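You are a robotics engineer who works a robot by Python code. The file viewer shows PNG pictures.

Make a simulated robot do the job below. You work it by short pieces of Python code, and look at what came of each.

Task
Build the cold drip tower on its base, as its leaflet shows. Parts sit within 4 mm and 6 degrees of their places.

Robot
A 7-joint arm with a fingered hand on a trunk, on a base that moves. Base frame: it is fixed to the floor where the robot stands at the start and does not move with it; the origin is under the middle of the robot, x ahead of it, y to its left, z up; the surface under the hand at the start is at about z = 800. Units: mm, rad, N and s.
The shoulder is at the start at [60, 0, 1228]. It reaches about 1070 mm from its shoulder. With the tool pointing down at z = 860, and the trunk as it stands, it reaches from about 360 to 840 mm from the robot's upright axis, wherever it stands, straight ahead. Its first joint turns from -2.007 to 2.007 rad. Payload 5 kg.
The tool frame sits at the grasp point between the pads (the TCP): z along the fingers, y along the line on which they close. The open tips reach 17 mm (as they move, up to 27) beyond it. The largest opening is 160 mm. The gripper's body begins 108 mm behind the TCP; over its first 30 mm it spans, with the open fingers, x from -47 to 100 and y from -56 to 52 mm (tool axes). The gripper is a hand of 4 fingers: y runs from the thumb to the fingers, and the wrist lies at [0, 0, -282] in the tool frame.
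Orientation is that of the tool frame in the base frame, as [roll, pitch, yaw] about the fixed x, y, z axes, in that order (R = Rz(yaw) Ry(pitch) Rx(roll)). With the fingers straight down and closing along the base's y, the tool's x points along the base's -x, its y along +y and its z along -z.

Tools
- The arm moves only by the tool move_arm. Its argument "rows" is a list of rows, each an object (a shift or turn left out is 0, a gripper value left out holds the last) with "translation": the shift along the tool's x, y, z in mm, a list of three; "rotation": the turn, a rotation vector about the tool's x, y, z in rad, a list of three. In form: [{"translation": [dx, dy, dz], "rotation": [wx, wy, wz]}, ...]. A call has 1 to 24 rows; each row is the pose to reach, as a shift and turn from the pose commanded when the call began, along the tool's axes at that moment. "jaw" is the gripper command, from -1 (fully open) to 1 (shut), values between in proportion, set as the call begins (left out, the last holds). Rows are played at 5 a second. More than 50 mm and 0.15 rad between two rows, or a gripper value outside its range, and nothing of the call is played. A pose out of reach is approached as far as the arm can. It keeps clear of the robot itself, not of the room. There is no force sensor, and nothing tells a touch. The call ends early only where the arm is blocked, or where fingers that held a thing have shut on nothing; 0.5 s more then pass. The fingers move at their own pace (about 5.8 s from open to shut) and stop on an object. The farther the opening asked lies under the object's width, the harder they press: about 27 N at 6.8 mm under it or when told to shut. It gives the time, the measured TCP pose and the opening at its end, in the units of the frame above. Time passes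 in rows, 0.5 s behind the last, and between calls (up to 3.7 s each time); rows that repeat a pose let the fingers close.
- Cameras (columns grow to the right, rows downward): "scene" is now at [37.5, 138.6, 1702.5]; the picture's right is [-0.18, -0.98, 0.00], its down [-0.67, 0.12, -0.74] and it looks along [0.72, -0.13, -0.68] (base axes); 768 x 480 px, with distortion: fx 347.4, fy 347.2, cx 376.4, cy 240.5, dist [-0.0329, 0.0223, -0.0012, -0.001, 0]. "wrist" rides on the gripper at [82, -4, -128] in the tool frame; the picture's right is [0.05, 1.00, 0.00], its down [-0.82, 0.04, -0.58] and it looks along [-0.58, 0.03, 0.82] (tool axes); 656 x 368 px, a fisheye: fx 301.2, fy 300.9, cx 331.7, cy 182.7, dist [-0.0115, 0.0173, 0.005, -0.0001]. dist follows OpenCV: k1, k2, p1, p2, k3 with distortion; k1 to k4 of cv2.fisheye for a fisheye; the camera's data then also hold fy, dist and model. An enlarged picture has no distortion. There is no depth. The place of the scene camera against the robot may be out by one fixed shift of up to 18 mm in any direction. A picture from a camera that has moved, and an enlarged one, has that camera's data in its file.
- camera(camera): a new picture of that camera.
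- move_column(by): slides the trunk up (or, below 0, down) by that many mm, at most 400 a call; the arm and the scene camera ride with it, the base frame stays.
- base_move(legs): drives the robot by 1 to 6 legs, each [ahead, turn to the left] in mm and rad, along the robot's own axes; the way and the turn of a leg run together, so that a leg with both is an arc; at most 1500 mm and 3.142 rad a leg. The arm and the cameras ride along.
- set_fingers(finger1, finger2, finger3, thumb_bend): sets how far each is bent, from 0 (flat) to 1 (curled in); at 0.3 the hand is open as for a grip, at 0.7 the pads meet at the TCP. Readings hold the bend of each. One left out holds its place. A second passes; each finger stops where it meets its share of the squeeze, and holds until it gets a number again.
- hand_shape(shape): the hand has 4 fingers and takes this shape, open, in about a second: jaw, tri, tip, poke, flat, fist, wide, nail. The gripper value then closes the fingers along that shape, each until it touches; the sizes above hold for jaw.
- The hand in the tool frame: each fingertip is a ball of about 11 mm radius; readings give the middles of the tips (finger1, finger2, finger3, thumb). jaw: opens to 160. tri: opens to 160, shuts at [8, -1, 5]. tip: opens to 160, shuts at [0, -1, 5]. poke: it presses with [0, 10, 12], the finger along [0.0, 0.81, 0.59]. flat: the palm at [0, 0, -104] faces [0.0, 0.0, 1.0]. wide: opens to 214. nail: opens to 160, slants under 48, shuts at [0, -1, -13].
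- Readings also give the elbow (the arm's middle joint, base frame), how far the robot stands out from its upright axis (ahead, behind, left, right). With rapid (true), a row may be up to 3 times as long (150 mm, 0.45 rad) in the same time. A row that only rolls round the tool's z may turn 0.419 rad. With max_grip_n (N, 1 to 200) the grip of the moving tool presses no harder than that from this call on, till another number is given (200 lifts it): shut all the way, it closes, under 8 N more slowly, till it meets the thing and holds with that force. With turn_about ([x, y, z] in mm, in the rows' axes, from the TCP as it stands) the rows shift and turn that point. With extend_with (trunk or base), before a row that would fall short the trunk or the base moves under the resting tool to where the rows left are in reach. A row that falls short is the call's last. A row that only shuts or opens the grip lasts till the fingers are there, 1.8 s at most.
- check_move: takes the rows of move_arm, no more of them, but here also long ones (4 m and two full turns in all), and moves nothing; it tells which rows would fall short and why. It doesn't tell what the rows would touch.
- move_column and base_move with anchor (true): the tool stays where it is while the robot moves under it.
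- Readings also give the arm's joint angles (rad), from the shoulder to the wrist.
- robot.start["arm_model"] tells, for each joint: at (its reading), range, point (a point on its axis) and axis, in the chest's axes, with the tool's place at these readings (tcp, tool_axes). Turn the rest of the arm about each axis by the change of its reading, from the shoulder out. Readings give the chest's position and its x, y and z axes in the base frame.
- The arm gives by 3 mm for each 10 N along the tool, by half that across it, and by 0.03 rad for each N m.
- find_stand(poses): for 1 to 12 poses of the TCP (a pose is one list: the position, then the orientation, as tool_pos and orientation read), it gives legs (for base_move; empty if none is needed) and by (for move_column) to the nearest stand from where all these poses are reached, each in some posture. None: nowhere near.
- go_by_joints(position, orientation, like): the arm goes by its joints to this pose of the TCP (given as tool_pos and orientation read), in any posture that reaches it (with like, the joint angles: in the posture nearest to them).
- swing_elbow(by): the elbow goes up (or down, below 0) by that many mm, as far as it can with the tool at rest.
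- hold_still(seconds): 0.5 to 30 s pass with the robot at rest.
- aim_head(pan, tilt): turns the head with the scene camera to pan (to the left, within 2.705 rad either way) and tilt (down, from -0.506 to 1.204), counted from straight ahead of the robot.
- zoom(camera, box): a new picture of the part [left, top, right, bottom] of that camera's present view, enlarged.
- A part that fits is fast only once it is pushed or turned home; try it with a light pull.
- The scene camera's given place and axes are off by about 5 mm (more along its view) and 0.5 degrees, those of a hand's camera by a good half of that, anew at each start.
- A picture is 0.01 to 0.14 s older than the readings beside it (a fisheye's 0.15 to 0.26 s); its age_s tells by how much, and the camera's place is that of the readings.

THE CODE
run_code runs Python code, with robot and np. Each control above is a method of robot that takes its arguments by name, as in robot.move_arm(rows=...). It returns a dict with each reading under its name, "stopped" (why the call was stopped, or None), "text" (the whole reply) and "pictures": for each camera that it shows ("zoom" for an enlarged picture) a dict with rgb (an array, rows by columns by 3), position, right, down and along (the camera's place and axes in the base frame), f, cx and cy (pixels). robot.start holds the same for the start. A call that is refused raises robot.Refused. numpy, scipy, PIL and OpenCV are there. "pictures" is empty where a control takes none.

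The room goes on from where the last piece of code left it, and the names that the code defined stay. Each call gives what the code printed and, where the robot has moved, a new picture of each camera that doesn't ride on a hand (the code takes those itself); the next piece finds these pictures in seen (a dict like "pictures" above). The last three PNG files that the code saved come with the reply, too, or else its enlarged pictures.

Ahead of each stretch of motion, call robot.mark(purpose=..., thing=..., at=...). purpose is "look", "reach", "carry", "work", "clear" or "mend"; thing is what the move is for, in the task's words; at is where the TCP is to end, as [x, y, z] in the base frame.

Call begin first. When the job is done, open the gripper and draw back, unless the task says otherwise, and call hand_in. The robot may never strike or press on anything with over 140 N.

Request:
begin()

```text
The code runs in /workdir/runs/start0.
clock: 0.0
tool_pos: [571.8, 53.2, 1090.3]
orientation: [3.141, 0.0, 3.14]
grip_width: 159.7
shape: jaw
bend: [0.3, 0.3, 0.3, 0.3]
fingertips: [[29.7, 90.5, 7.0], [-0.3, 90.4, 7.0], [-29.6, 89.7, 6.6], [-0.3, -91.8, 4.4]]
joint angles: [0.002, 0.37, 0.127, 1.843, -0.353, 1.091, -1.716]
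elbow: [237.9, 5.4, 1575.9]
trunk travel left (down, up): [-837.0, 153.0]
robot x, y, heading: [2.6, 0.1, -0.0]
stands out: [629.0, 302.0, 345.0, 345.0]
chest position: [-1.0, -1.3, 1227.9]
chest axes: [[1.0, 0.0, -0.0001], [0.0, 1.0, -0.0001], [0.0001, 0.0001, 1.0]]
head pan, tilt: [-0.183, 0.744]
at 0 s; pictures: scene
```

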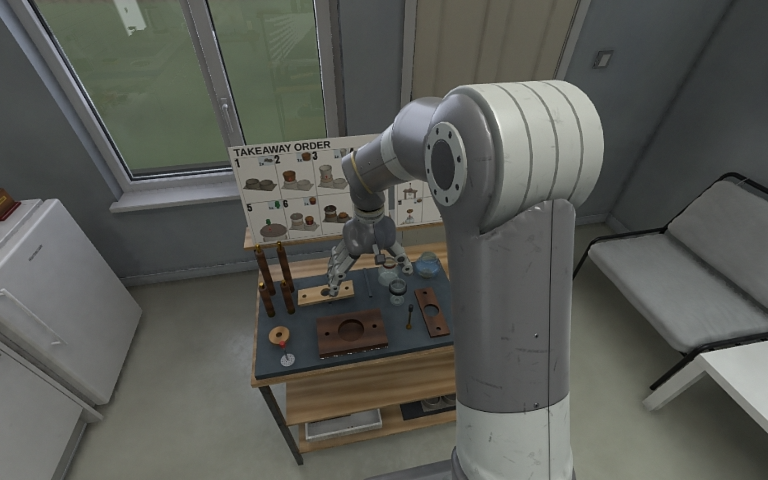

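```python
import numpy as np, cv2
from PIL import Image
print(robot.start.keys())
print(robot.start['arm_model'])
def save(p,name): Image.fromarray(p['rgb']).save(name)
z=robot.zoom(camera='scene',box=[230,220,470,380]); 
print(z['text']); 
save(z['pictures']['zoom'],'z1.png')
print({k:v for k,v in z['pictures']['zoom'].items() if k!='rgb'})
z=robot.zoom(camera='scene',box=[220,125,460,255]); save(z['pictures']['zoom'],'z2.png')
w=robot.camera(camera='wrist'); save(w['pictures']['wrist'],'w.png')
print({k:v for k,v in w['pictures']['wrist'].items() if k!='rgb'})
```

```text
dict_keys(['stopped', 'text', 'clock', 'tool_pos', 'orientation', 'grip_width', 'shape', 'bend', 'fingertips', 'joint angles', 'elbow', 'trunk travel left (down, up)', 'robot x, y, heading', 'stands out', 'chest position', 'chest axes', 'head pan, tilt', 'pictures', 'arm_model'])
{'at': [0.00122, 0.37036, 0.12671, 1.84237, -0.35186, 1.09135, -1.71479], 'range': [[-1.95477, 1.95477], [-0.31416, 2.70526], [-2.56563, 2.56563], [0.03491, 2.56563], [-2.86234, 2.86234], [-2.86234, 2.86234], [-3.00197, 3.00197]], 'point': [[59.9, -0.1, -99.9], [59.9, -0.1, 0.1], [101.9, -0.2, 108.3], [236.5, 4.6, 346.5], [360.0, 21.1, 303.3], [572.2, 53.4, 144.0], [572.3, 53.4, 74.0]], 'axis': [[0.0001, 0.0001, -1.0], [0.0013, 1.0, 0.0001], [0.3619, -0.0005, 0.9322], [-0.1165, 0.9921, 0.0458], [0.7939, 0.1207, -0.5959], [0.1244, 0.857, -0.5], [0.0002, 0.0001, -1.0]], 'slides': [False, False, False, False, False, False, False], 'tcp': [572.3, 53.4, -137.8], 'tool_axes': [[-1.0, 0.0, -0.0002], [0.0, 1.0, 0.0001], [0.0002, 0.0001, -1.0]]}
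2.97 times; it has an f, cx and cy of its own
{'position': array([  37.5,  138.6, 1702.5]), 'right': array([-1.830e-01, -9.831e-01,  1.000e-04]), 'down': array([-0.6652,  0.1238, -0.7363]), 'along': array([ 0.7239, -0.1348, -0.6766]), 'f': 1032.2, 'cx': 462.9, 'cy': 60.9, 'age_s': 0.044}
{'position': array([ 490. ,   47.3, 1219.4]), 'right': array([-5.260e-02,  9.987e-01, -4.000e-04]), 'down': array([0.8149, 0.0431, 0.578 ]), 'along': array([ 0.5772,  0.0301, -0.816 ]), 'f': 301.2, 'cx': 331.7, 'cy': 182.7, 'fy': 300.9, 'dist': array([-0.0115,  0.0173,  0.005 , -0.0001]), 'model': 'fisheye', 'age_s': 0.217}
at 0 s; pictures: z1.png, z2.png, w.png
```

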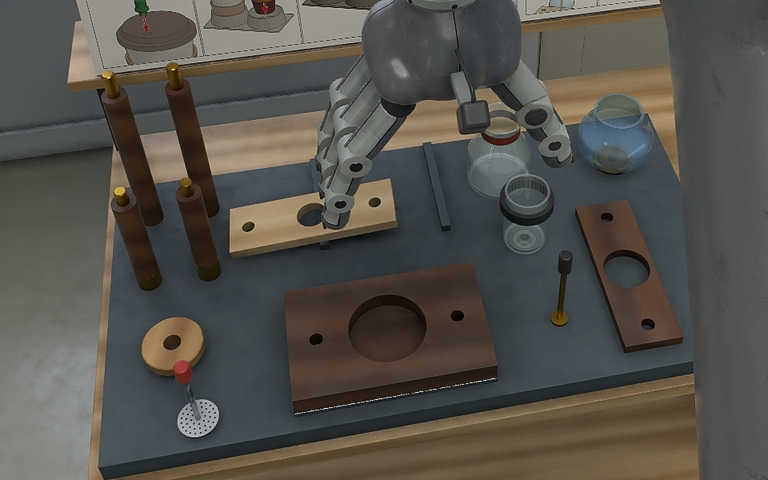

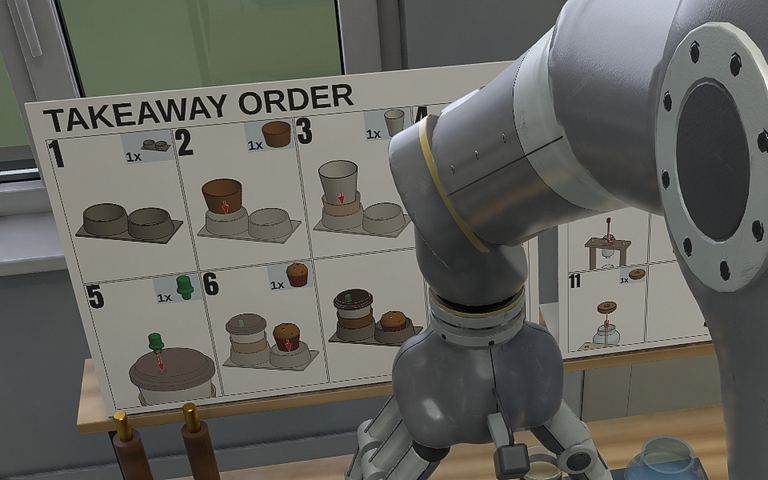

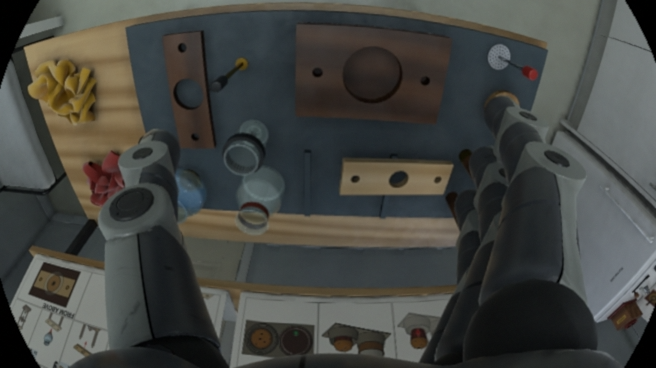

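```python
import pickle
P={}
P['s0']=robot.start['pictures']['scene']; P['w0']=w['pictures']['wrist']
for i,b in enumerate([[245,235,373,315],[250,295,378,375],[350,240,478,320],[340,280,468,360]]):
    P['s0z%d'%i]=robot.zoom(camera='scene',box=b)['pictures']['zoom']
robot.mark(purpose='look',thing='leaflet of the cold drip tower',at=[571.8,53.2,1090.3])
r=robot.swing_elbow(by=-250)
print(r['text'])
```

```text
clock: 3.8
tool_pos: [572.3, 53.1, 1090.3]
orientation: [3.138, 0.004, -3.141]
grip_width: 159.7
shape: jaw
bend: [0.3, 0.3, 0.3, 0.3]
fingertips: [[29.6, 89.9, 6.5], [-0.4, 89.7, 6.7], [-29.9, 89.4, 5.7], [-0.3, -91.8, 4.4]]
joint angles: [0.866, 1.311, 1.721, 1.843, -1.944, 2.005, -1.229]
elbow: [330.5, -258.3, 1333.8]
trunk travel left (down, up): [-837.0, 153.0]
robot x, y, heading: [2.6, 0.1, -0.0]
stands out: [635.0, 302.0, 345.0, 345.0]
chest position: [-0.7, -1.6, 1228.0]
chest axes: [[1.0, 0.0, -0.0003], [0.0, 1.0, 0.0002], [0.0003, -0.0002, 1.0]]
head pan, tilt: [-0.183, 0.744]
at 4 s; pictures: scene, 006_zoom.png, 007_zoom.png, 008_zoom.png
```

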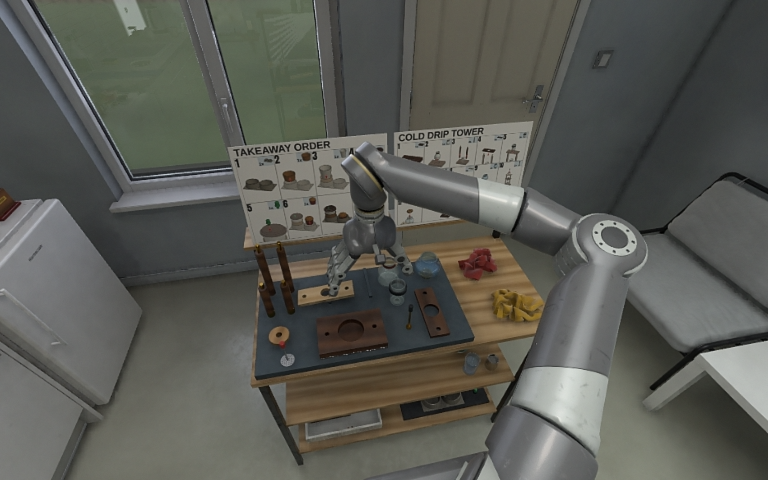

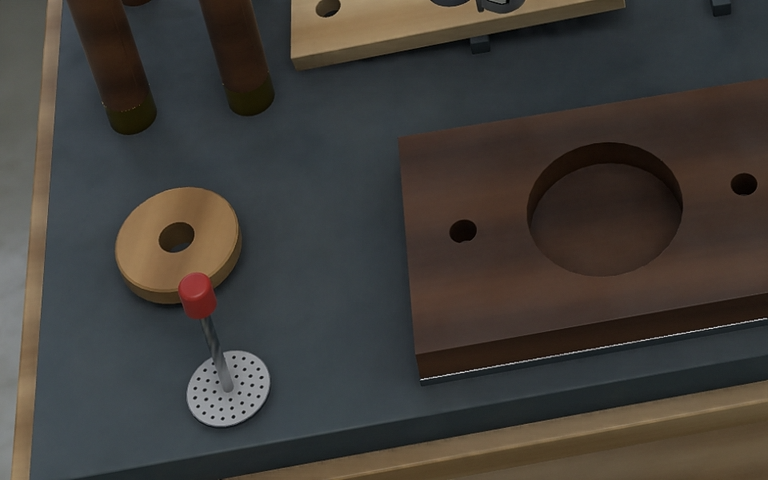

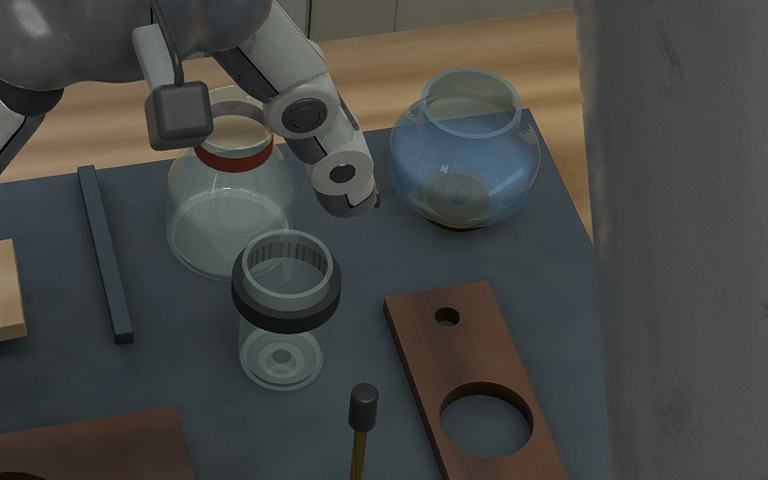

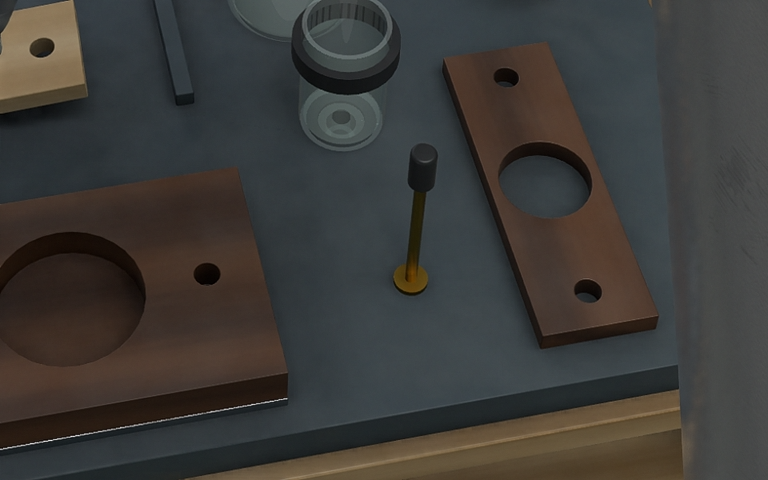

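```python
P['s1']=seen['scene']
def zoom(box,name=None,cam='scene'):
    p=robot.zoom(camera=cam,box=[int(b) for b in box])['pictures']['zoom']
    if name: P[name]=p; save(p,name+'.png')
    return p
zoom([388,118,468,168],'l1');zoom([455,115,545,175],'l2');zoom([385,115,545,230],'l3')
```

```text
at 4 s; pictures: l1.png, l2.png, l3.png
```

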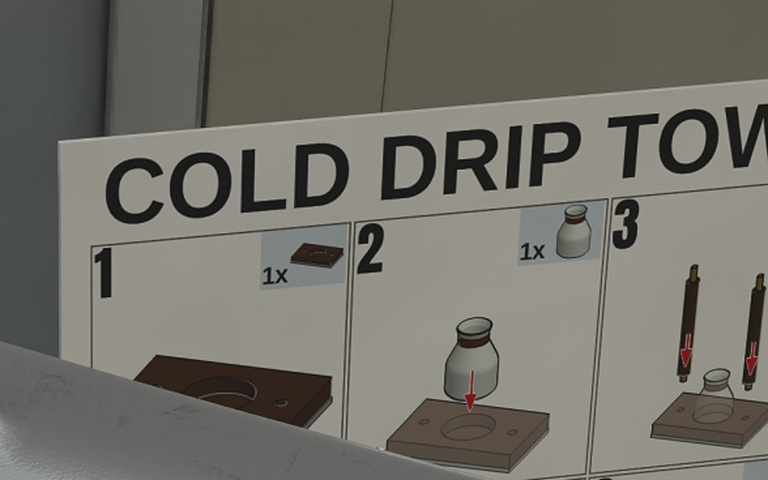

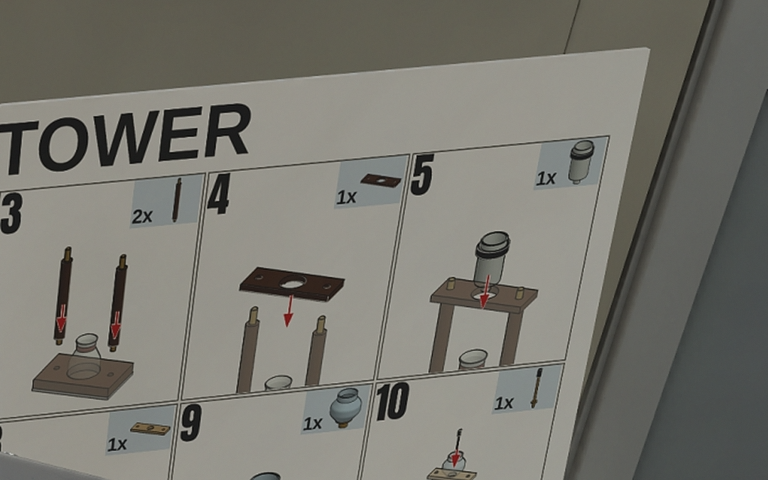

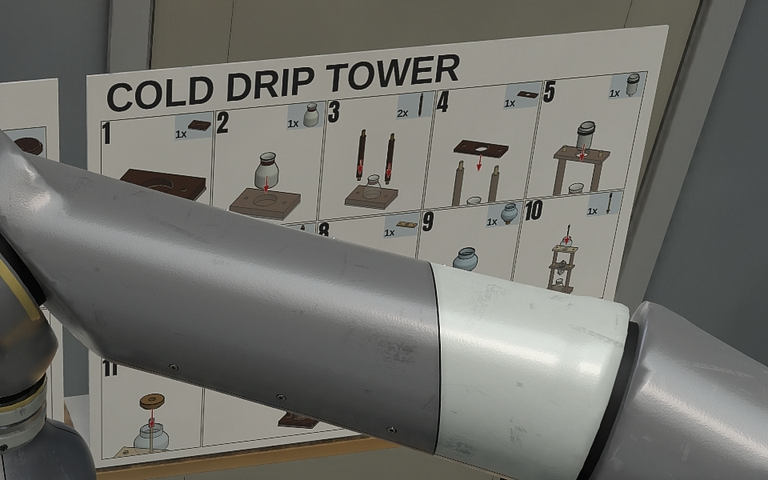

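```python
from scipy.spatial.transform import Rotation as Rot
from scipy.optimize import least_squares
np.set_printoptions(precision=2,suppress=True,linewidth=150)
ST={'r':r}
def pose(r=None):
    r=r or ST['r']
    return np.array(r['tool_pos'],float), Rot.from_euler('xyz',r['orientation']).as_matrix()
def zoom(box,name=None,cam='scene'):
    p=robot.zoom(camera=cam,box=[int(b) for b in box])['pictures']['zoom']
    p['cam']=cam; p['box']=box; p['st']={k:v for k,v in ST['r'].items() if k not in('pictures','text')}
    if name: P[name]=p; save(p,name+'.png')
    return p
def shot(name,cam='wrist'):
    rr=robot.camera(camera=cam)
    p=rr['pictures'][cam]; p['cam']=cam; p['st']={k:v for k,v in ST['r'].items() if k not in('pictures','text')}
    P[name]=p; save(p,name+'.png'); return p
a=zoom([280,10,470,130],'w1a','wrist'); print(a['rgb'].shape,{k:v for k,v in a.items() if k not in('rgb','st')})
b=zoom([170,110,350,240],'w1b','wrist'); print(b['rgb'].shape,{k:v for k,v in b.items() if k not in('rgb','st')})
c=zoom([130,20,310,160],'w1c','wrist')
```

```text
(656, 656, 3) {'position': array([ 491.5,   47.1, 1217.8]), 'right': array([-0.05,  1.  ,  0.  ]), 'down': array([0.82, 0.04, 0.58]), 'along': array([ 0.58,  0.03, -0.82]), 'f': 861.7, 'cx': 168.8, 'cy': 708.9, 'age_s': 0.214, 'cam': 'wrist', 'box': [280, 10, 470, 130]}
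(656, 656, 3) {'position': array([ 491.5,   47.1, 1217.8]), 'right': array([-0.05,  1.  ,  0.  ]), 'down': array([0.82, 0.04, 0.58]), 'along': array([ 0.58,  0.03, -0.82]), 'f': 975.6, 'cx': 595.2, 'cy': 357.3, 'age_s': 0.214, 'cam': 'wrist', 'box': [170, 110, 350, 240]}
at 4 s; pictures: w1a.png, w1b.png, w1c.png
```

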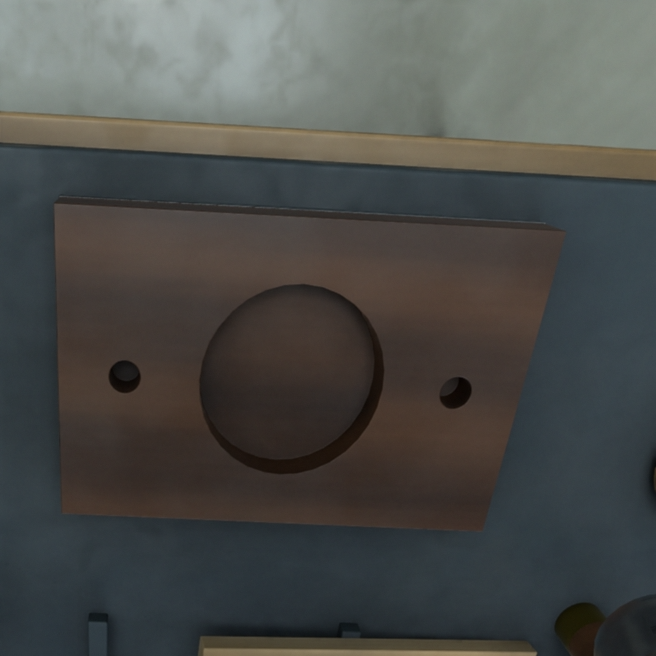

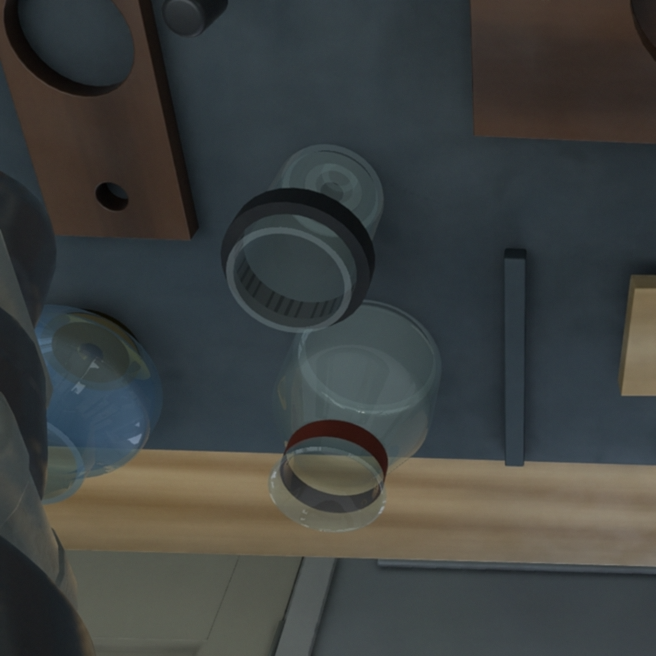

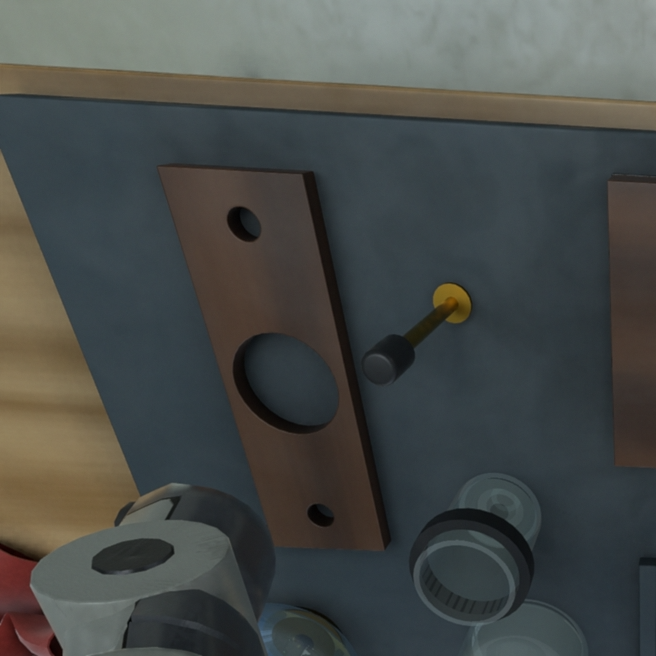

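```python
zoom([330,130,480,230],'w1d','wrist'); zoom([450,20,570,130],'w1e','wrist'); zoom([240,238,368,322],'s1a')
```

```text
at 4 s; pictures: w1d.png, w1e.png, s1a.png
```

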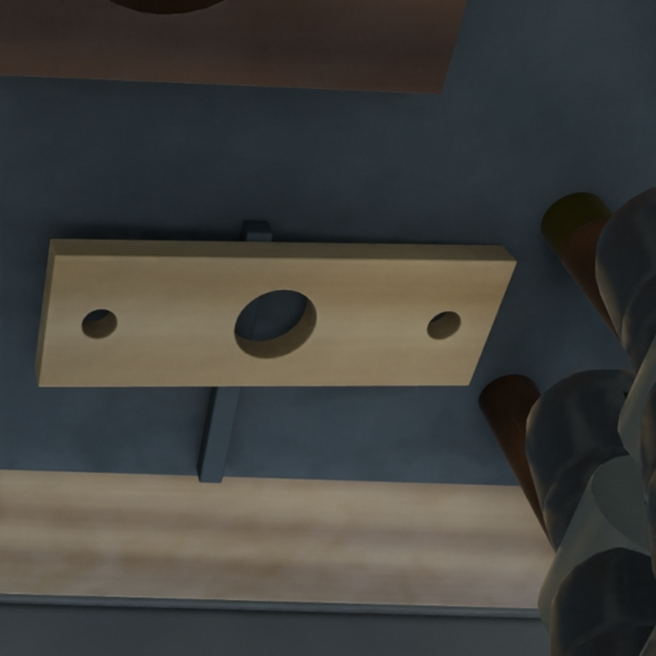

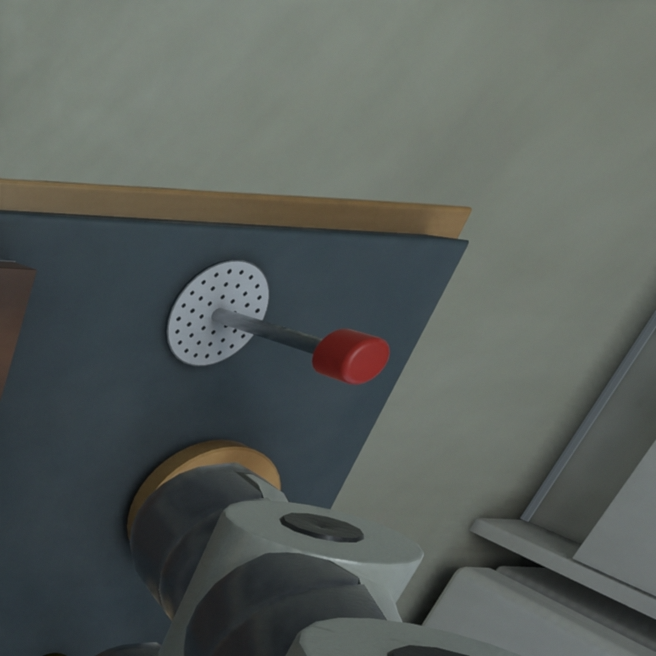

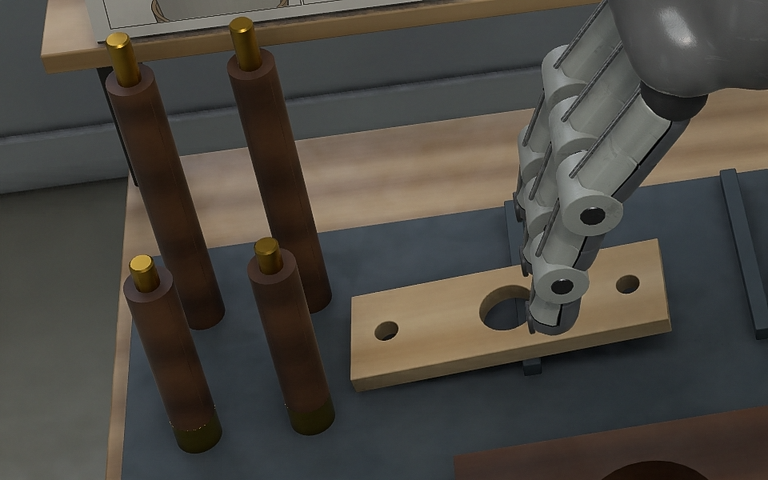

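```python
zoom([295,295,423,375],'s1b'); zoom([360,245,488,325],'s1c'); zoom([365,280,493,360],'s1d')
```

```text
at 4 s; pictures: s1b.png, s1c.png, s1d.png
```

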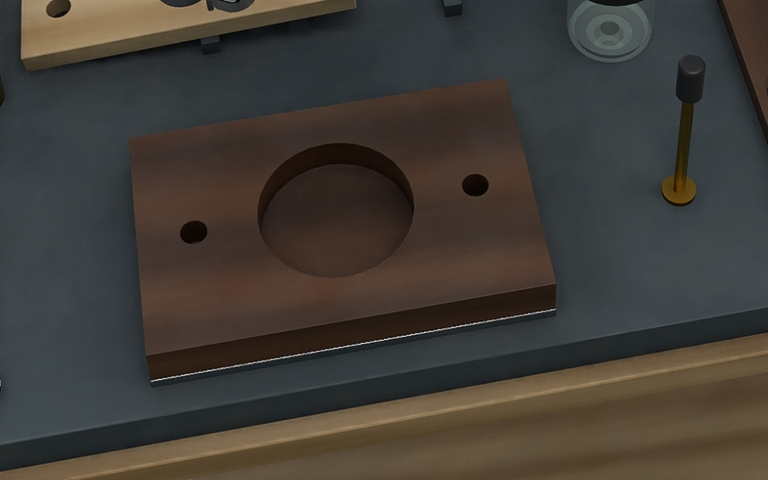

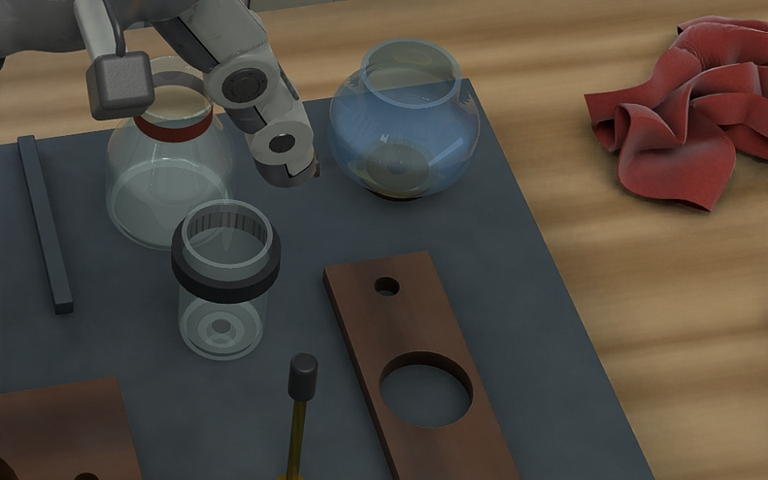

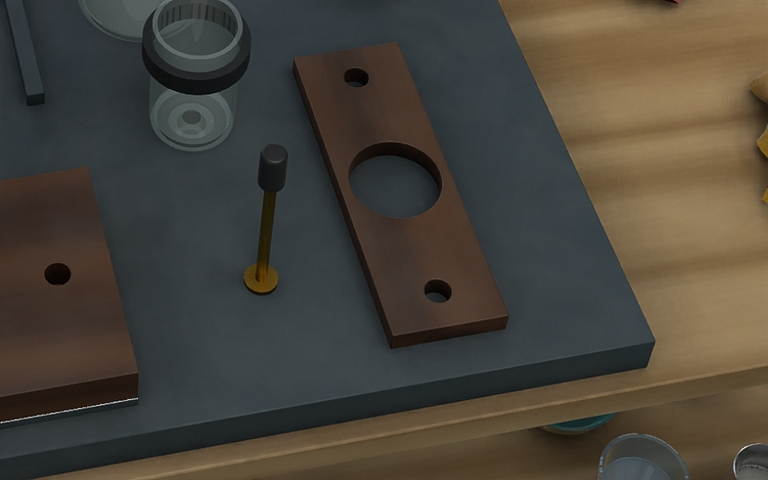

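```python
CAL={'scene':np.zeros(6),'wrist':np.zeros(6)}
def camRt(p,cal=None):
    cal=cal or CAL
    R=np.stack([p['right'],p['down'],p['along']],1).astype(float)
    U,_,Vt=np.linalg.svd(R); R=U@Vt
    c=cal[p.get('cam','scene')]
    t=np.array(p['position'],float)+R@c[:3]
    return R@Rot.from_rotvec(c[3:]).as_matrix(),t
def ray(p,uv,cal=None):
    if isinstance(p,str): p=P[p]
    R,t=camRt(p,cal)
    d=R@np.array([(uv[0]-p['cx'])/p['f'],(uv[1]-p['cy'])/p['f'],1.0]); return t,d/np.linalg.norm(d)
def proj(p,X,cal=None):
    if isinstance(p,str): p=P[p]
    R,t=camRt(p,cal); c=(np.asarray(X,float)-t)@R
    return np.stack([p['cx']+p['f']*c[...,0]/c[...,2],p['cy']+p['f']*c[...,1]/c[...,2]],-1)
def onz(p,uv,z):
    t,d=ray(p,uv); return t+d*(z-t[2])/d[2]
def tri(obs,cal=None):
    A=np.zeros((3,3));b=np.zeros(3);rs=[]
    for n,uv in obs:
        t,d=ray(n,uv,cal);M=np.eye(3)-np.outer(d,d);A+=M;b+=M@t;rs.append((t,M))
    X=np.linalg.solve(A,b); return X,np.array([np.linalg.norm(M@(X-t)) for t,M in rs])
OBS={
'base_hL':[('s1b',(193.5,232)),('w1a',(455.5,392.5))],
'base_hR':[('s1b',(475.3,185)),('w1a',(124.5,376.5))],
'base_cFL':[('s1b',(129,139)),('w1a',(483,531)),('w1d',(443,93))],
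'base_cFR':[('s1b',(506,79)),('w1a',(63,513))],
'base_cNL':[('s1b',(146.5,355)),('w1a',(565,231))],
'base_cNR':[('s1b',(556,283.5)),('w1a',(54.5,204))],
'dsh_hN':[('s1d',(438,290.5)),('w1c',(244,223.5))],
'dsh_hF':[('s1d',(356.5,77)),('w1c',(321,514.5)),('w1b',(112,196))],
'dsh_cNL':[('s1d',(391,335)),('w1c',(303,173))],
'dsh_cNR':[('s1d',(508,316)),('w1c',(158,166))],
'dsh_cFL':[('s1d',(293.5,58)),('w1c',(385,550))],
'lsh_hL':[('s1a',(386,330)),('w1d',(444,325))],
'lsh_hR':[('s1a',(627.5,284)),('w1d',(99.5,324))],
'lsh_cNL':[('s1a',(351,378)),('w1d',(516,261))],
'lsh_cNR':[('s1a',(669.5,319)),('w1d',(55,255))],
'lsh_cFL':[('s1a',(352,297)),('w1d',(470,385))],
'lsh_cFR':[('s1a',(657.5,239)),('w1d',(39,386.5))],
'needle_top':[('s1d',(273.5,153.5)),('w1c',(379,368))],
'needle_disc':[('s1d',(261,278)),('w1c',(451.5,303.5))],
'filter_disc':[('s0z1',(228.5,388)),('w1e',(218,313))],
'filter_top':[('s0z1',(195,286)),('w1e',(366,361))],
'mat_NL':[('s0z1',(30,483)),('w1e',(469,240))],
'rail_N':[('s1c',(63.5,303.5)),('w1b',(515,259))],
'rail_F':[('s1c',(25.5,137)),('w1b',(514.5,465))],
'cyl_top':[('s1c',(226.5,234)),('w1b',(289,280))],
}
for k,o in OBS.items():
    X,e=tri(o);print(k,X,e)
```

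```text
base_hL [584.9  172.93 858.63] [3.68 3.68]
base_hR [580.87  39.25 869.8 ] [3.51 3.51]
base_cFL [645.02 200.4  853.65] [3.98 2.03 1.97]
base_cFR [636.9   14.14 871.89] [3.08 3.08]
base_cNL [525.26 198.39 860.44] [3.52 3.52]
base_cNR [523.5   13.15 870.28] [2.96 2.96]
dsh_hN [ 545.46 -134.64  861.96] [1.25 1.25]
dsh_hF [ 667.08 -128.84  873.63] [0.77 0.31 0.46]
dsh_cNL [ 526.63 -106.29  862.03] [1.81 1.81]
dsh_cNR [ 527.38 -163.13  859.96] [1.16 1.16]
dsh_cFL [681.62 -99.35 878.3 ] [1.07 1.07]
lsh_hL [751.73 235.64 832.33] [2.99 2.99]
lsh_hR [750.73  99.38 843.01] [3.6 3.6]
lsh_cNL [720.61 254.85 833.8 ] [3.32 3.32]
lsh_cNR [713.16  79.72 854.71] [3.63 3.63]
lsh_cFL [781.26 254.44 830.52] [2.27 2.27]
lsh_cFR [788.08  78.41 834.63] [3.17 3.17]
needle_top [571.7  -55.34 953.62] [1.64 1.64]
needle_disc [573.55 -57.7  852.48] [2.62 2.62]
filter_disc [539.01 285.59 833.44] [3.39 3.39]
filter_top [539.91 285.71 918.33] [2.97 2.97]
mat_NL [510.27 371.39 831.31] [3.63 3.63]
rail_N [702.77  28.56 849.63] [4.08 4.08]
rail_F [917.64  19.43 743.8 ] [3.01 3.01]
cyl_top [655.39 -39.95 948.01] [1.69 1.69]
at 4 s; pictures: none, as the robot has not moved
```

```python
GROUPS=[['base_hL','base_hR','base_cFL','base_cFR','base_cNL','base_cNR'],['dsh_hN','dsh_hF','dsh_cNL','dsh_cNR','dsh_cFL'],['rail_N','rail_F']]
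VERT=[('needle_top','needle_disc'),('filter_top','filter_disc')]
def BA(verbose=True):
    names=[k for k in OBS if len(OBS[k])>=2]
    X0=np.array([tri(OBS[k])[0] for k in names])
    def f(x):
        cal={'scene':x[:6]*[1,1,1,.001,.001,.001],'wrist':x[6:12]*[1,1,1,.001,.001,.001]};X=dict(zip(names,x[12:].reshape(-1,3)))
        r=[x[:6]/[10,10,12,7,7,7],x[6:12]/[2,2,3,4,4,4]]
        for k in names:
            for n,uv in OBS[k]:
                r.append((proj(n,X[k],cal)-uv)/1.0)
        for g in GROUPS:
            zz=np.array([X[k][2] for k in g if k in X]); r.append((zz-zz.mean())/0.2)
        for a,b in VERT:
            if a in X and b in X: r.append((X[a][:2]-X[b][:2])/1.0)
        return np.concatenate(r)
    s=least_squares(f,np.r_[np.zeros(12),X0.ravel()],loss='soft_l1')
    CAL['scene']=s.x[:6]*[1,1,1,.001,.001,.001];CAL['wrist']=s.x[6:12]*[1,1,1,.001,.001,.001]
    X=dict(zip(names,s.x[12:].reshape(-1,3)))
    sd=np.sqrt(np.diag(np.linalg.inv(s.jac.T@s.jac)))
    print('cal',s.x[:12],'\nsd',sd[:12],s.cost)
    if verbose:
        for i,k in enumerate(names): print(k,X[k],sd[12+3*i:15+3*i],[np.round(np.linalg.norm(proj(n,X[k])-uv),1) for n,uv in OBS[k]])
    return X
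del OBS['mat_NL']
X=BA()
```

```text
cal [ 2.49  4.88 -0.21  2.37  4.19  1.06  0.07  0.19 -0.04 -0.95  1.04 -0.42] 
sd [ 3.81  3.67 11.98  3.7   3.97  3.36  1.97  1.99  3.    3.26  3.48  3.42] 6.995099274465325
base_hL [582.24 169.36 861.53] [3.43 3.27 7.64] [np.float64(0.4), np.float64(0.3)]
base_hR [582.85  35.97 861.55] [3.42 2.4  7.64] [np.float64(0.3), np.float64(0.2)]
base_cFL [640.36 196.11 861.53] [4.22 3.67 7.64] [np.float64(1.3), np.float64(0.6), np.float64(0.6)]
base_cFR [641.16  10.18 861.52] [4.24 2.57 7.64] [np.float64(1.3), np.float64(0.9)]
base_cNL [523.57 195.16 861.55] [2.88 3.6  7.64] [np.float64(0.2), np.float64(0.2)]
base_cNR [524.62   9.52 861.55] [2.84 2.48 7.64] [np.float64(0.3), np.float64(0.2)]
dsh_hN [ 548.91 -143.17  847.6 ] [3.15 4.31 7.92] [np.float64(0.4), np.float64(0.4)]
dsh_hF [ 681.51 -142.24  847.6 ] [4.91 4.36 7.92] [np.float64(0.4), np.float64(0.4), np.float64(0.0)]
dsh_cNL [ 529.42 -114.07  847.63] [2.96 3.86 7.92] [np.float64(1.0), np.float64(0.6)]
dsh_cNR [ 529.72 -171.45  847.57] [3.01 4.77 7.92] [np.float64(0.7), np.float64(0.4)]
dsh_cFL [ 700.38 -113.26  847.59] [5.22 3.94 7.93] [np.float64(0.2), np.float64(0.2)]
lsh_hL [740.33 228.28 845.58] [5.91 4.26 8.18] [np.float64(0.7), np.float64(0.4)]
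lsh_hR [736.32  95.49 859.96] [6.17 2.7  8.4 ] [np.float64(0.3), np.float64(0.2)]
lsh_cNL [711.68 247.83 844.43] [5.43 4.53 8.18] [np.float64(1.3), np.float64(0.7)]
lsh_cNR [705.92  76.72 862.92] [5.59 2.55 8.3 ] [np.float64(0.4), np.float64(0.3)]
lsh_cFL [768.22 246.2  845.13] [6.39 4.55 8.19] [np.float64(0.4), np.float64(0.3)]
lsh_cFR [764.74  75.2  861.39] [7.17 2.63 9.  ] [np.float64(0.5), np.float64(0.3)]
needle_top [578.11 -63.4  936.82] [3.35 3.15 6.5 ] [np.float64(0.3), np.float64(0.1)]
needle_disc [578.01 -64.14 837.65] [3.41 3.23 8.22] [np.float64(0.4), np.float64(0.6)]
filter_disc [536.76 281.07 836.74] [3.08 4.91 8.11] [np.float64(0.2), np.float64(0.3)]
filter_top [537.37 280.92 921.46] [2.99 4.86 6.63] [np.float64(0.3), np.float64(0.3)]
rail_N [707.86  24.72 839.62] [5.87 2.6  9.03] [np.float64(0.5), np.float64(0.4)]
rail_F [829.27  25.05 839.61] [8.21 2.79 9.04] [np.float64(0.4), np.float64(0.4)]
cyl_top [678.73 -52.71 912.63] [5.28 3.28 7.66] [np.float64(0.5), np.float64(0.3)]
at 4 s; pictures: none, as the robot has not moved
```

```python
def vert(p,uvb,uvt,z0):
    B=onz(p,uvb,z0); t,d=ray(p,uvt)
    s=np.dot(B[:2]-t[:2],d[:2])/np.dot(d[:2],d[:2]); return B,t+s*d
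zm=835
for n,b,t,t2 in [('LL',(203,312),(131,78),(119,40)),('LR',(310,296),(251,62),(242,24)),('SL',(198,434),(149,285),(141,262)),('SR',(312,415),(271,267),(266,244))]:
    print(n,vert('s1a',b,t,zm),vert('s1a',b,t2,zm)[1])
print('carafe bottom',tri([('s1c',(168,200)),('w1b',(369,358))]))
print('carafe lip',tri([('s1c',(172,86)),('w1b',(328,491))]))
print('globe',vert('s1c',(398,170),(411,73),zm))
print('lid',onz('s0z1',(176.5,237),zm+14))
for k in ['base_hL','base_hR']: pass
print(np.linalg.norm(onz('w1a',(108,376.5),861.5)-onz('w1a',(141,376.5),861.5)))
yaw0=[np.pi,0,np.pi]; yaw1=[np.pi,0,np.pi/2]
print(robot.find_stand(poses=[[790,335,1000]+yaw1,[790,335,1100]+yaw1,[790,-180,900]+yaw0,[537,283,900]+yaw1,[583,102,1380]+yaw1,[615,-143,850]+yaw0])['text'])
```

```text
LL (array([781.2 , 329.23, 835.  ]), array([ 781.44,  328.29, 1016.72])) [ 781.44  328.29 1042.53]
LR (array([781.76, 270.59, 835.  ]), array([ 781.86,  270.06, 1016.96])) [ 781.92  269.73 1042.68]
SL (array([698.09, 329.25, 835.  ]), array([698.33, 328.43, 956.19])) [698.31 328.49 973.32]
SR (array([699.28, 270.19, 835.  ]), array([699.23, 270.43, 955.85])) [699.35 269.86 972.69]
carafe bottom (array([749.62, -39.39, 861.06]), array([0.18, 0.18]))
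carafe lip (array([759.24, -41.84, 937.72]), array([0.36, 0.36]))
globe (array([ 769.84, -176.44,  835.  ]), array([ 770.12, -175.78,  911.96]))
lid [612.19 303.12 849.  ]
13.13383891182977
legs: [[0.0, 0.464], [167.7, 0.0], [0.0, -0.464]]
by: 0.0
at 4 s; pictures: scene
```

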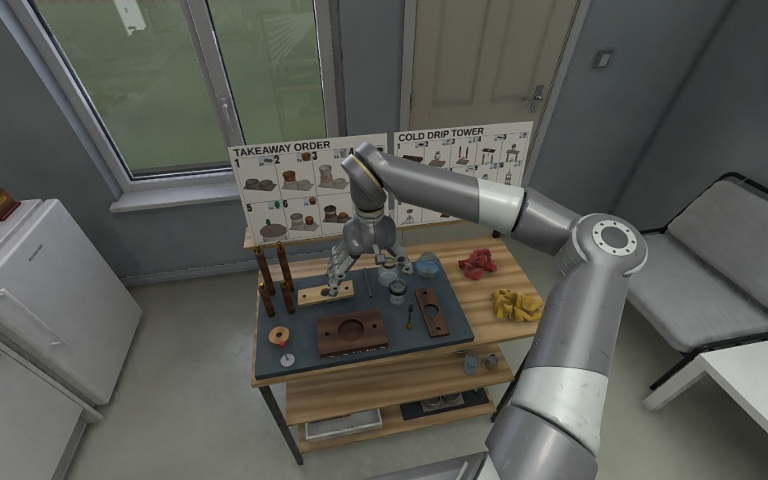

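```python
print(onz('w1a',(0,112),800),onz('w1a',(655,150),800))
p=zoom([240,360,432,480],'legs')
AM=robot.start['arm_model']
def fk(q,st=None):
    st=st or ST['r']
    pts=[np.array(a,float) for a in AM['point']]+[np.array(AM['tcp'],float)]
    ax=[np.array(a,float) for a in AM['axis']]; T=np.array(AM['tool_axes'],float).T
    for i in range(7):
        R=Rot.from_rotvec(ax[i]/np.linalg.norm(ax[i])*(q[i]-AM['at'][i])).as_matrix()
        for j in range(i+1,8):
            pts[j]=pts[i]+R@(pts[j]-pts[i])
            if j<7: ax[j]=R@ax[j]
        T=R@T
    C=np.array(st['chest axes']).T; c=np.array(st['chest position'])
    return [c+C@a for a in pts],C@T
print(fk(ST['r']['joint angles']))
print('carafe',onz('s1c',(168,200),838),onz('w1b',(369,358),838))
```

```text
[499.57 -17.81 800.  ] [498.49 248.21 800.  ]
([array([  59.17,   -1.68, 1128.08]), array([  59.2 ,   -1.71, 1228.08]), array([ 131.85,  -87.19, 1257.86]), array([ 330.23, -260.04, 1333.01]), array([ 428.94, -174.95, 1353.19]), array([ 571.42,   50.43, 1371.96]), array([ 571.65,   50.78, 1301.96]), array([ 572.07,   51.75, 1090.16])], array([[-1., -0.,  0.],
       [-0.,  1.,  0.],
       [-0.,  0., -1.]]))
carafe [769.41 -44.4  838.  ] [766.2  -44.79 838.  ]
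at 4 s; pictures: legs.png
```

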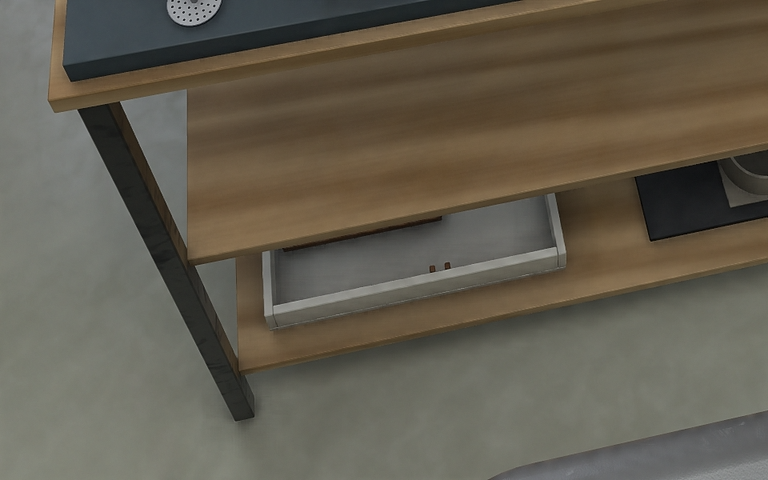

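```python
def upd(r,show=True):
    ST['r']=r
    if show: print({k:r.get(k) for k in ['stopped','clock','tool_pos','orientation','grip_width','bend','fingertips','joint angles','elbow']})
    return r
robot.mark(purpose='reach',thing='carafe',at=[662,53,1090])
r=upd(robot.base_move(legs=[[90,0]]),False); print(r['text'])
P['s2']=shot('s2','scene'); shot('w2'); zoom([385,115,565,245],'l4')
```

```text
clock: 5.0
tool_pos: [658.1, 53.4, 1091.0]
orientation: [3.14, 0.001, 3.141]
grip_width: 159.7
shape: jaw
bend: [0.3, 0.3, 0.3, 0.3]
fingertips: [[29.6, 89.9, 6.5], [-0.4, 89.7, 6.7], [-29.9, 89.4, 5.7], [-0.3, -91.8, 4.4]]
joint angles: [0.864, 1.307, 1.717, 1.843, -1.943, 2.007, -1.229]
elbow: [417.5, -258.6, 1333.7]
trunk travel left (down, up): [-837.0, 153.0]
robot x, y, heading: [88.2, -1.0, 0.003]
stands out: [634.0, 302.0, 345.0, 345.0]
chest position: [86.0, 0.7, 1227.5]
chest axes: [[1.0, 0.0, 0.0014], [0.0, 1.0, 0.0], [-0.0014, 0.0, 1.0]]
head pan, tilt: [-0.185, 0.744]
at 5 s; pictures: scene, s2.png, w2.png, l4.png
```

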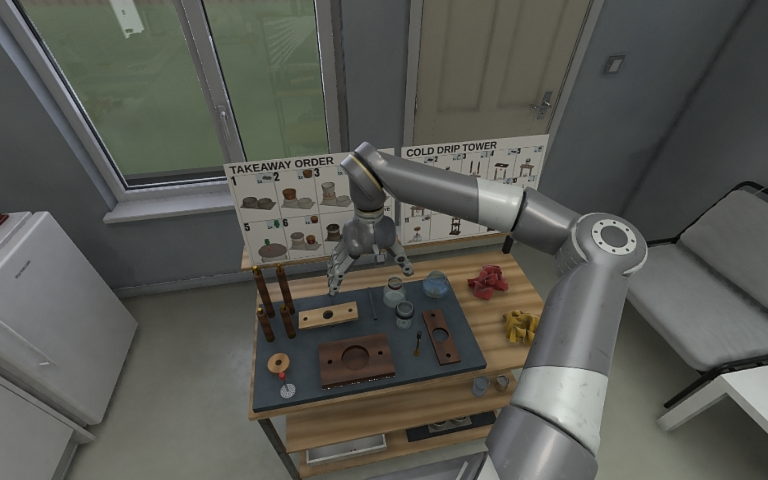

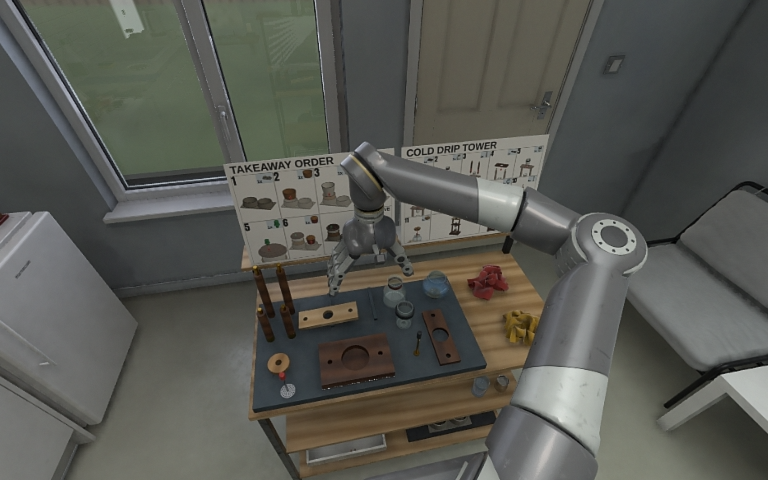

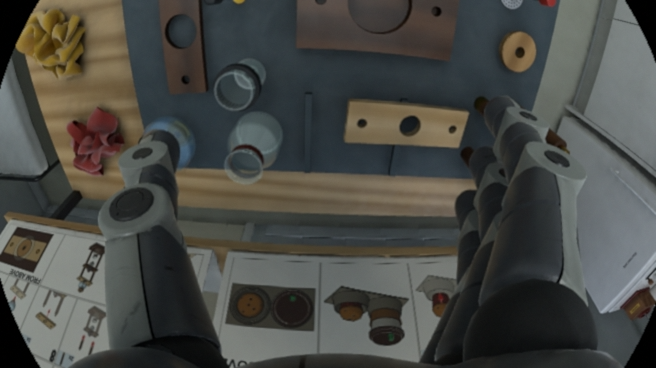

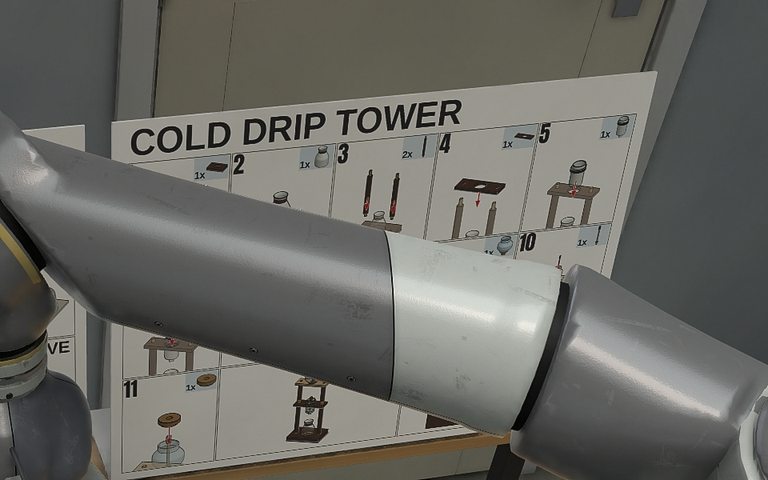

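```python
zoom([245,258,373,338],'s2a'); zoom([250,325,378,405],'s2e'); zoom([295,320,423,400],'s2b')
```

```text
at 5 s; pictures: s2a.png, s2e.png, s2b.png
```

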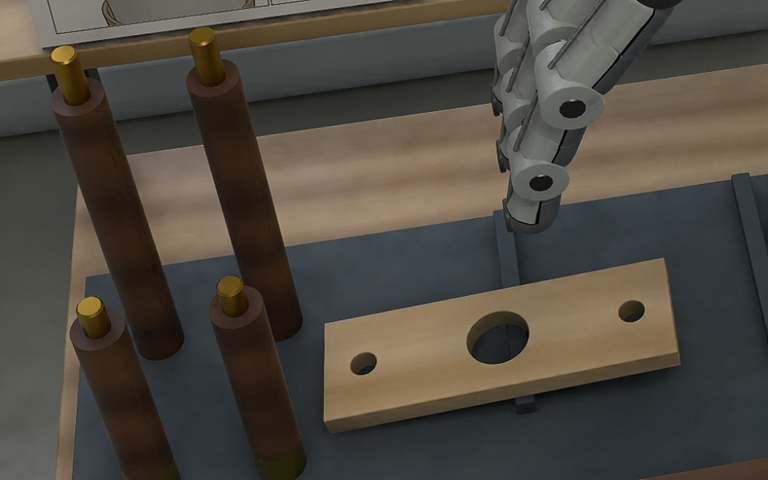

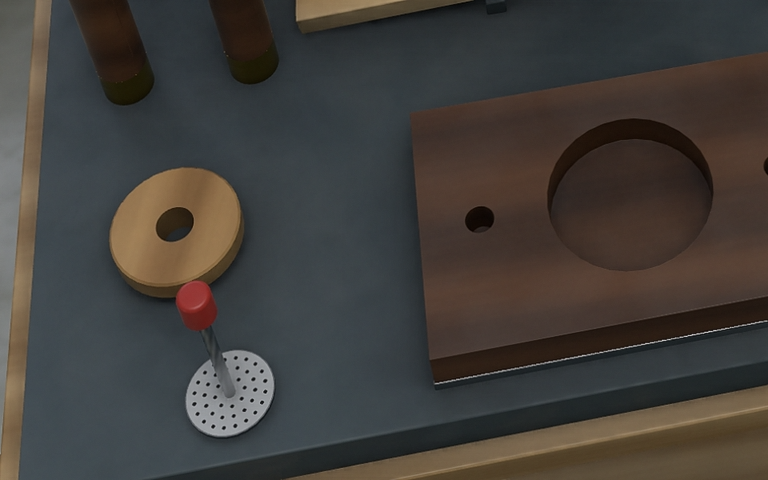

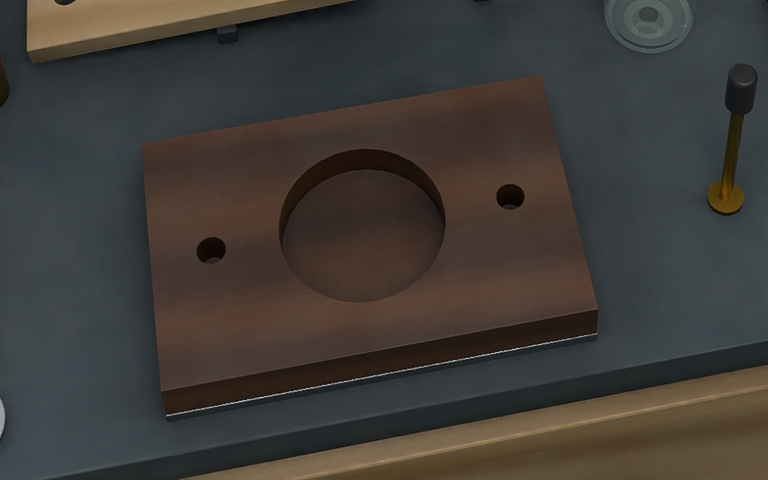

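```python
zoom([350,260,478,340],'s2c'); zoom([370,295,498,375],'s2d'); zoom([0,220,130,368],'l5','wrist')
```

```text
at 5 s; pictures: s2c.png, s2d.png, l5.png
```

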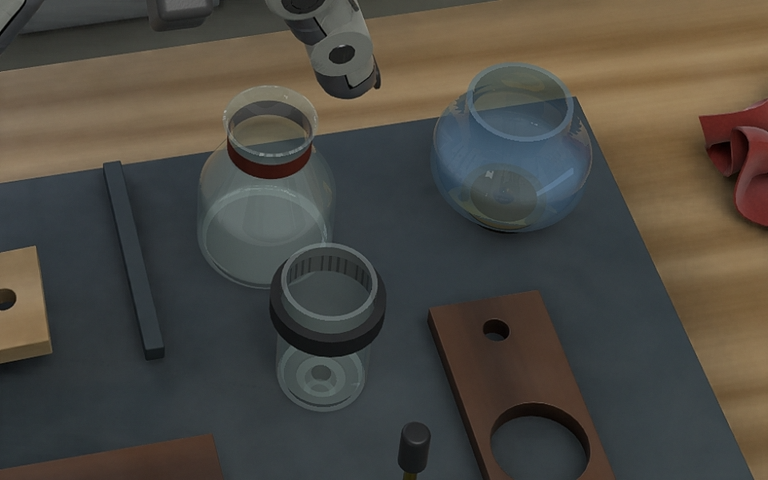

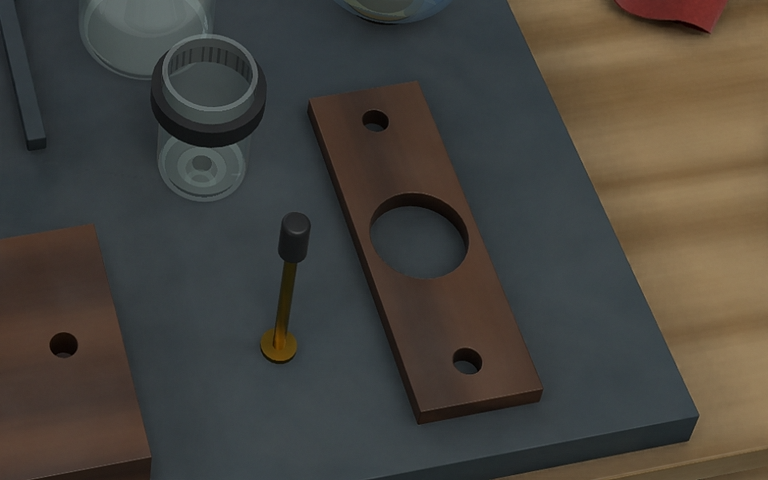

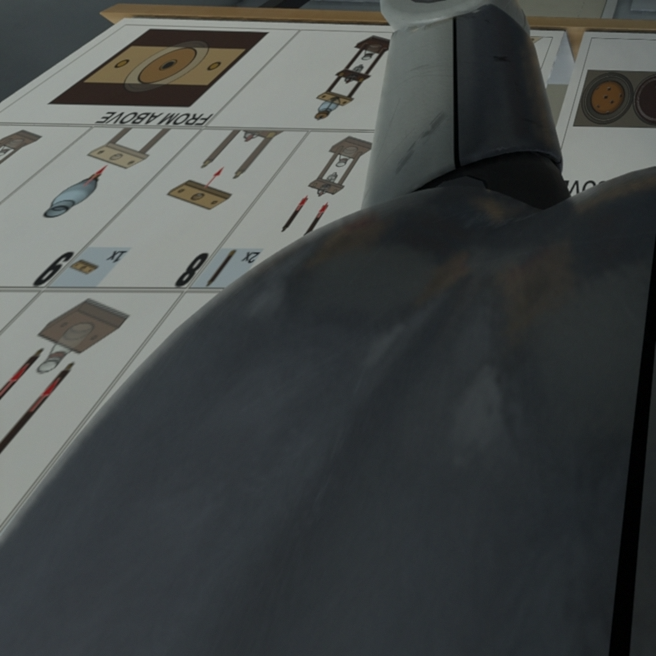

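```python
zoom([285,0,475,100],'w2a','wrist'); zoom([150,20,320,190],'w2b','wrist'); zoom([335,70,485,190],'w2d','wrist')
```

```text
at 5 s; pictures: w2a.png, w2b.png, w2d.png
```

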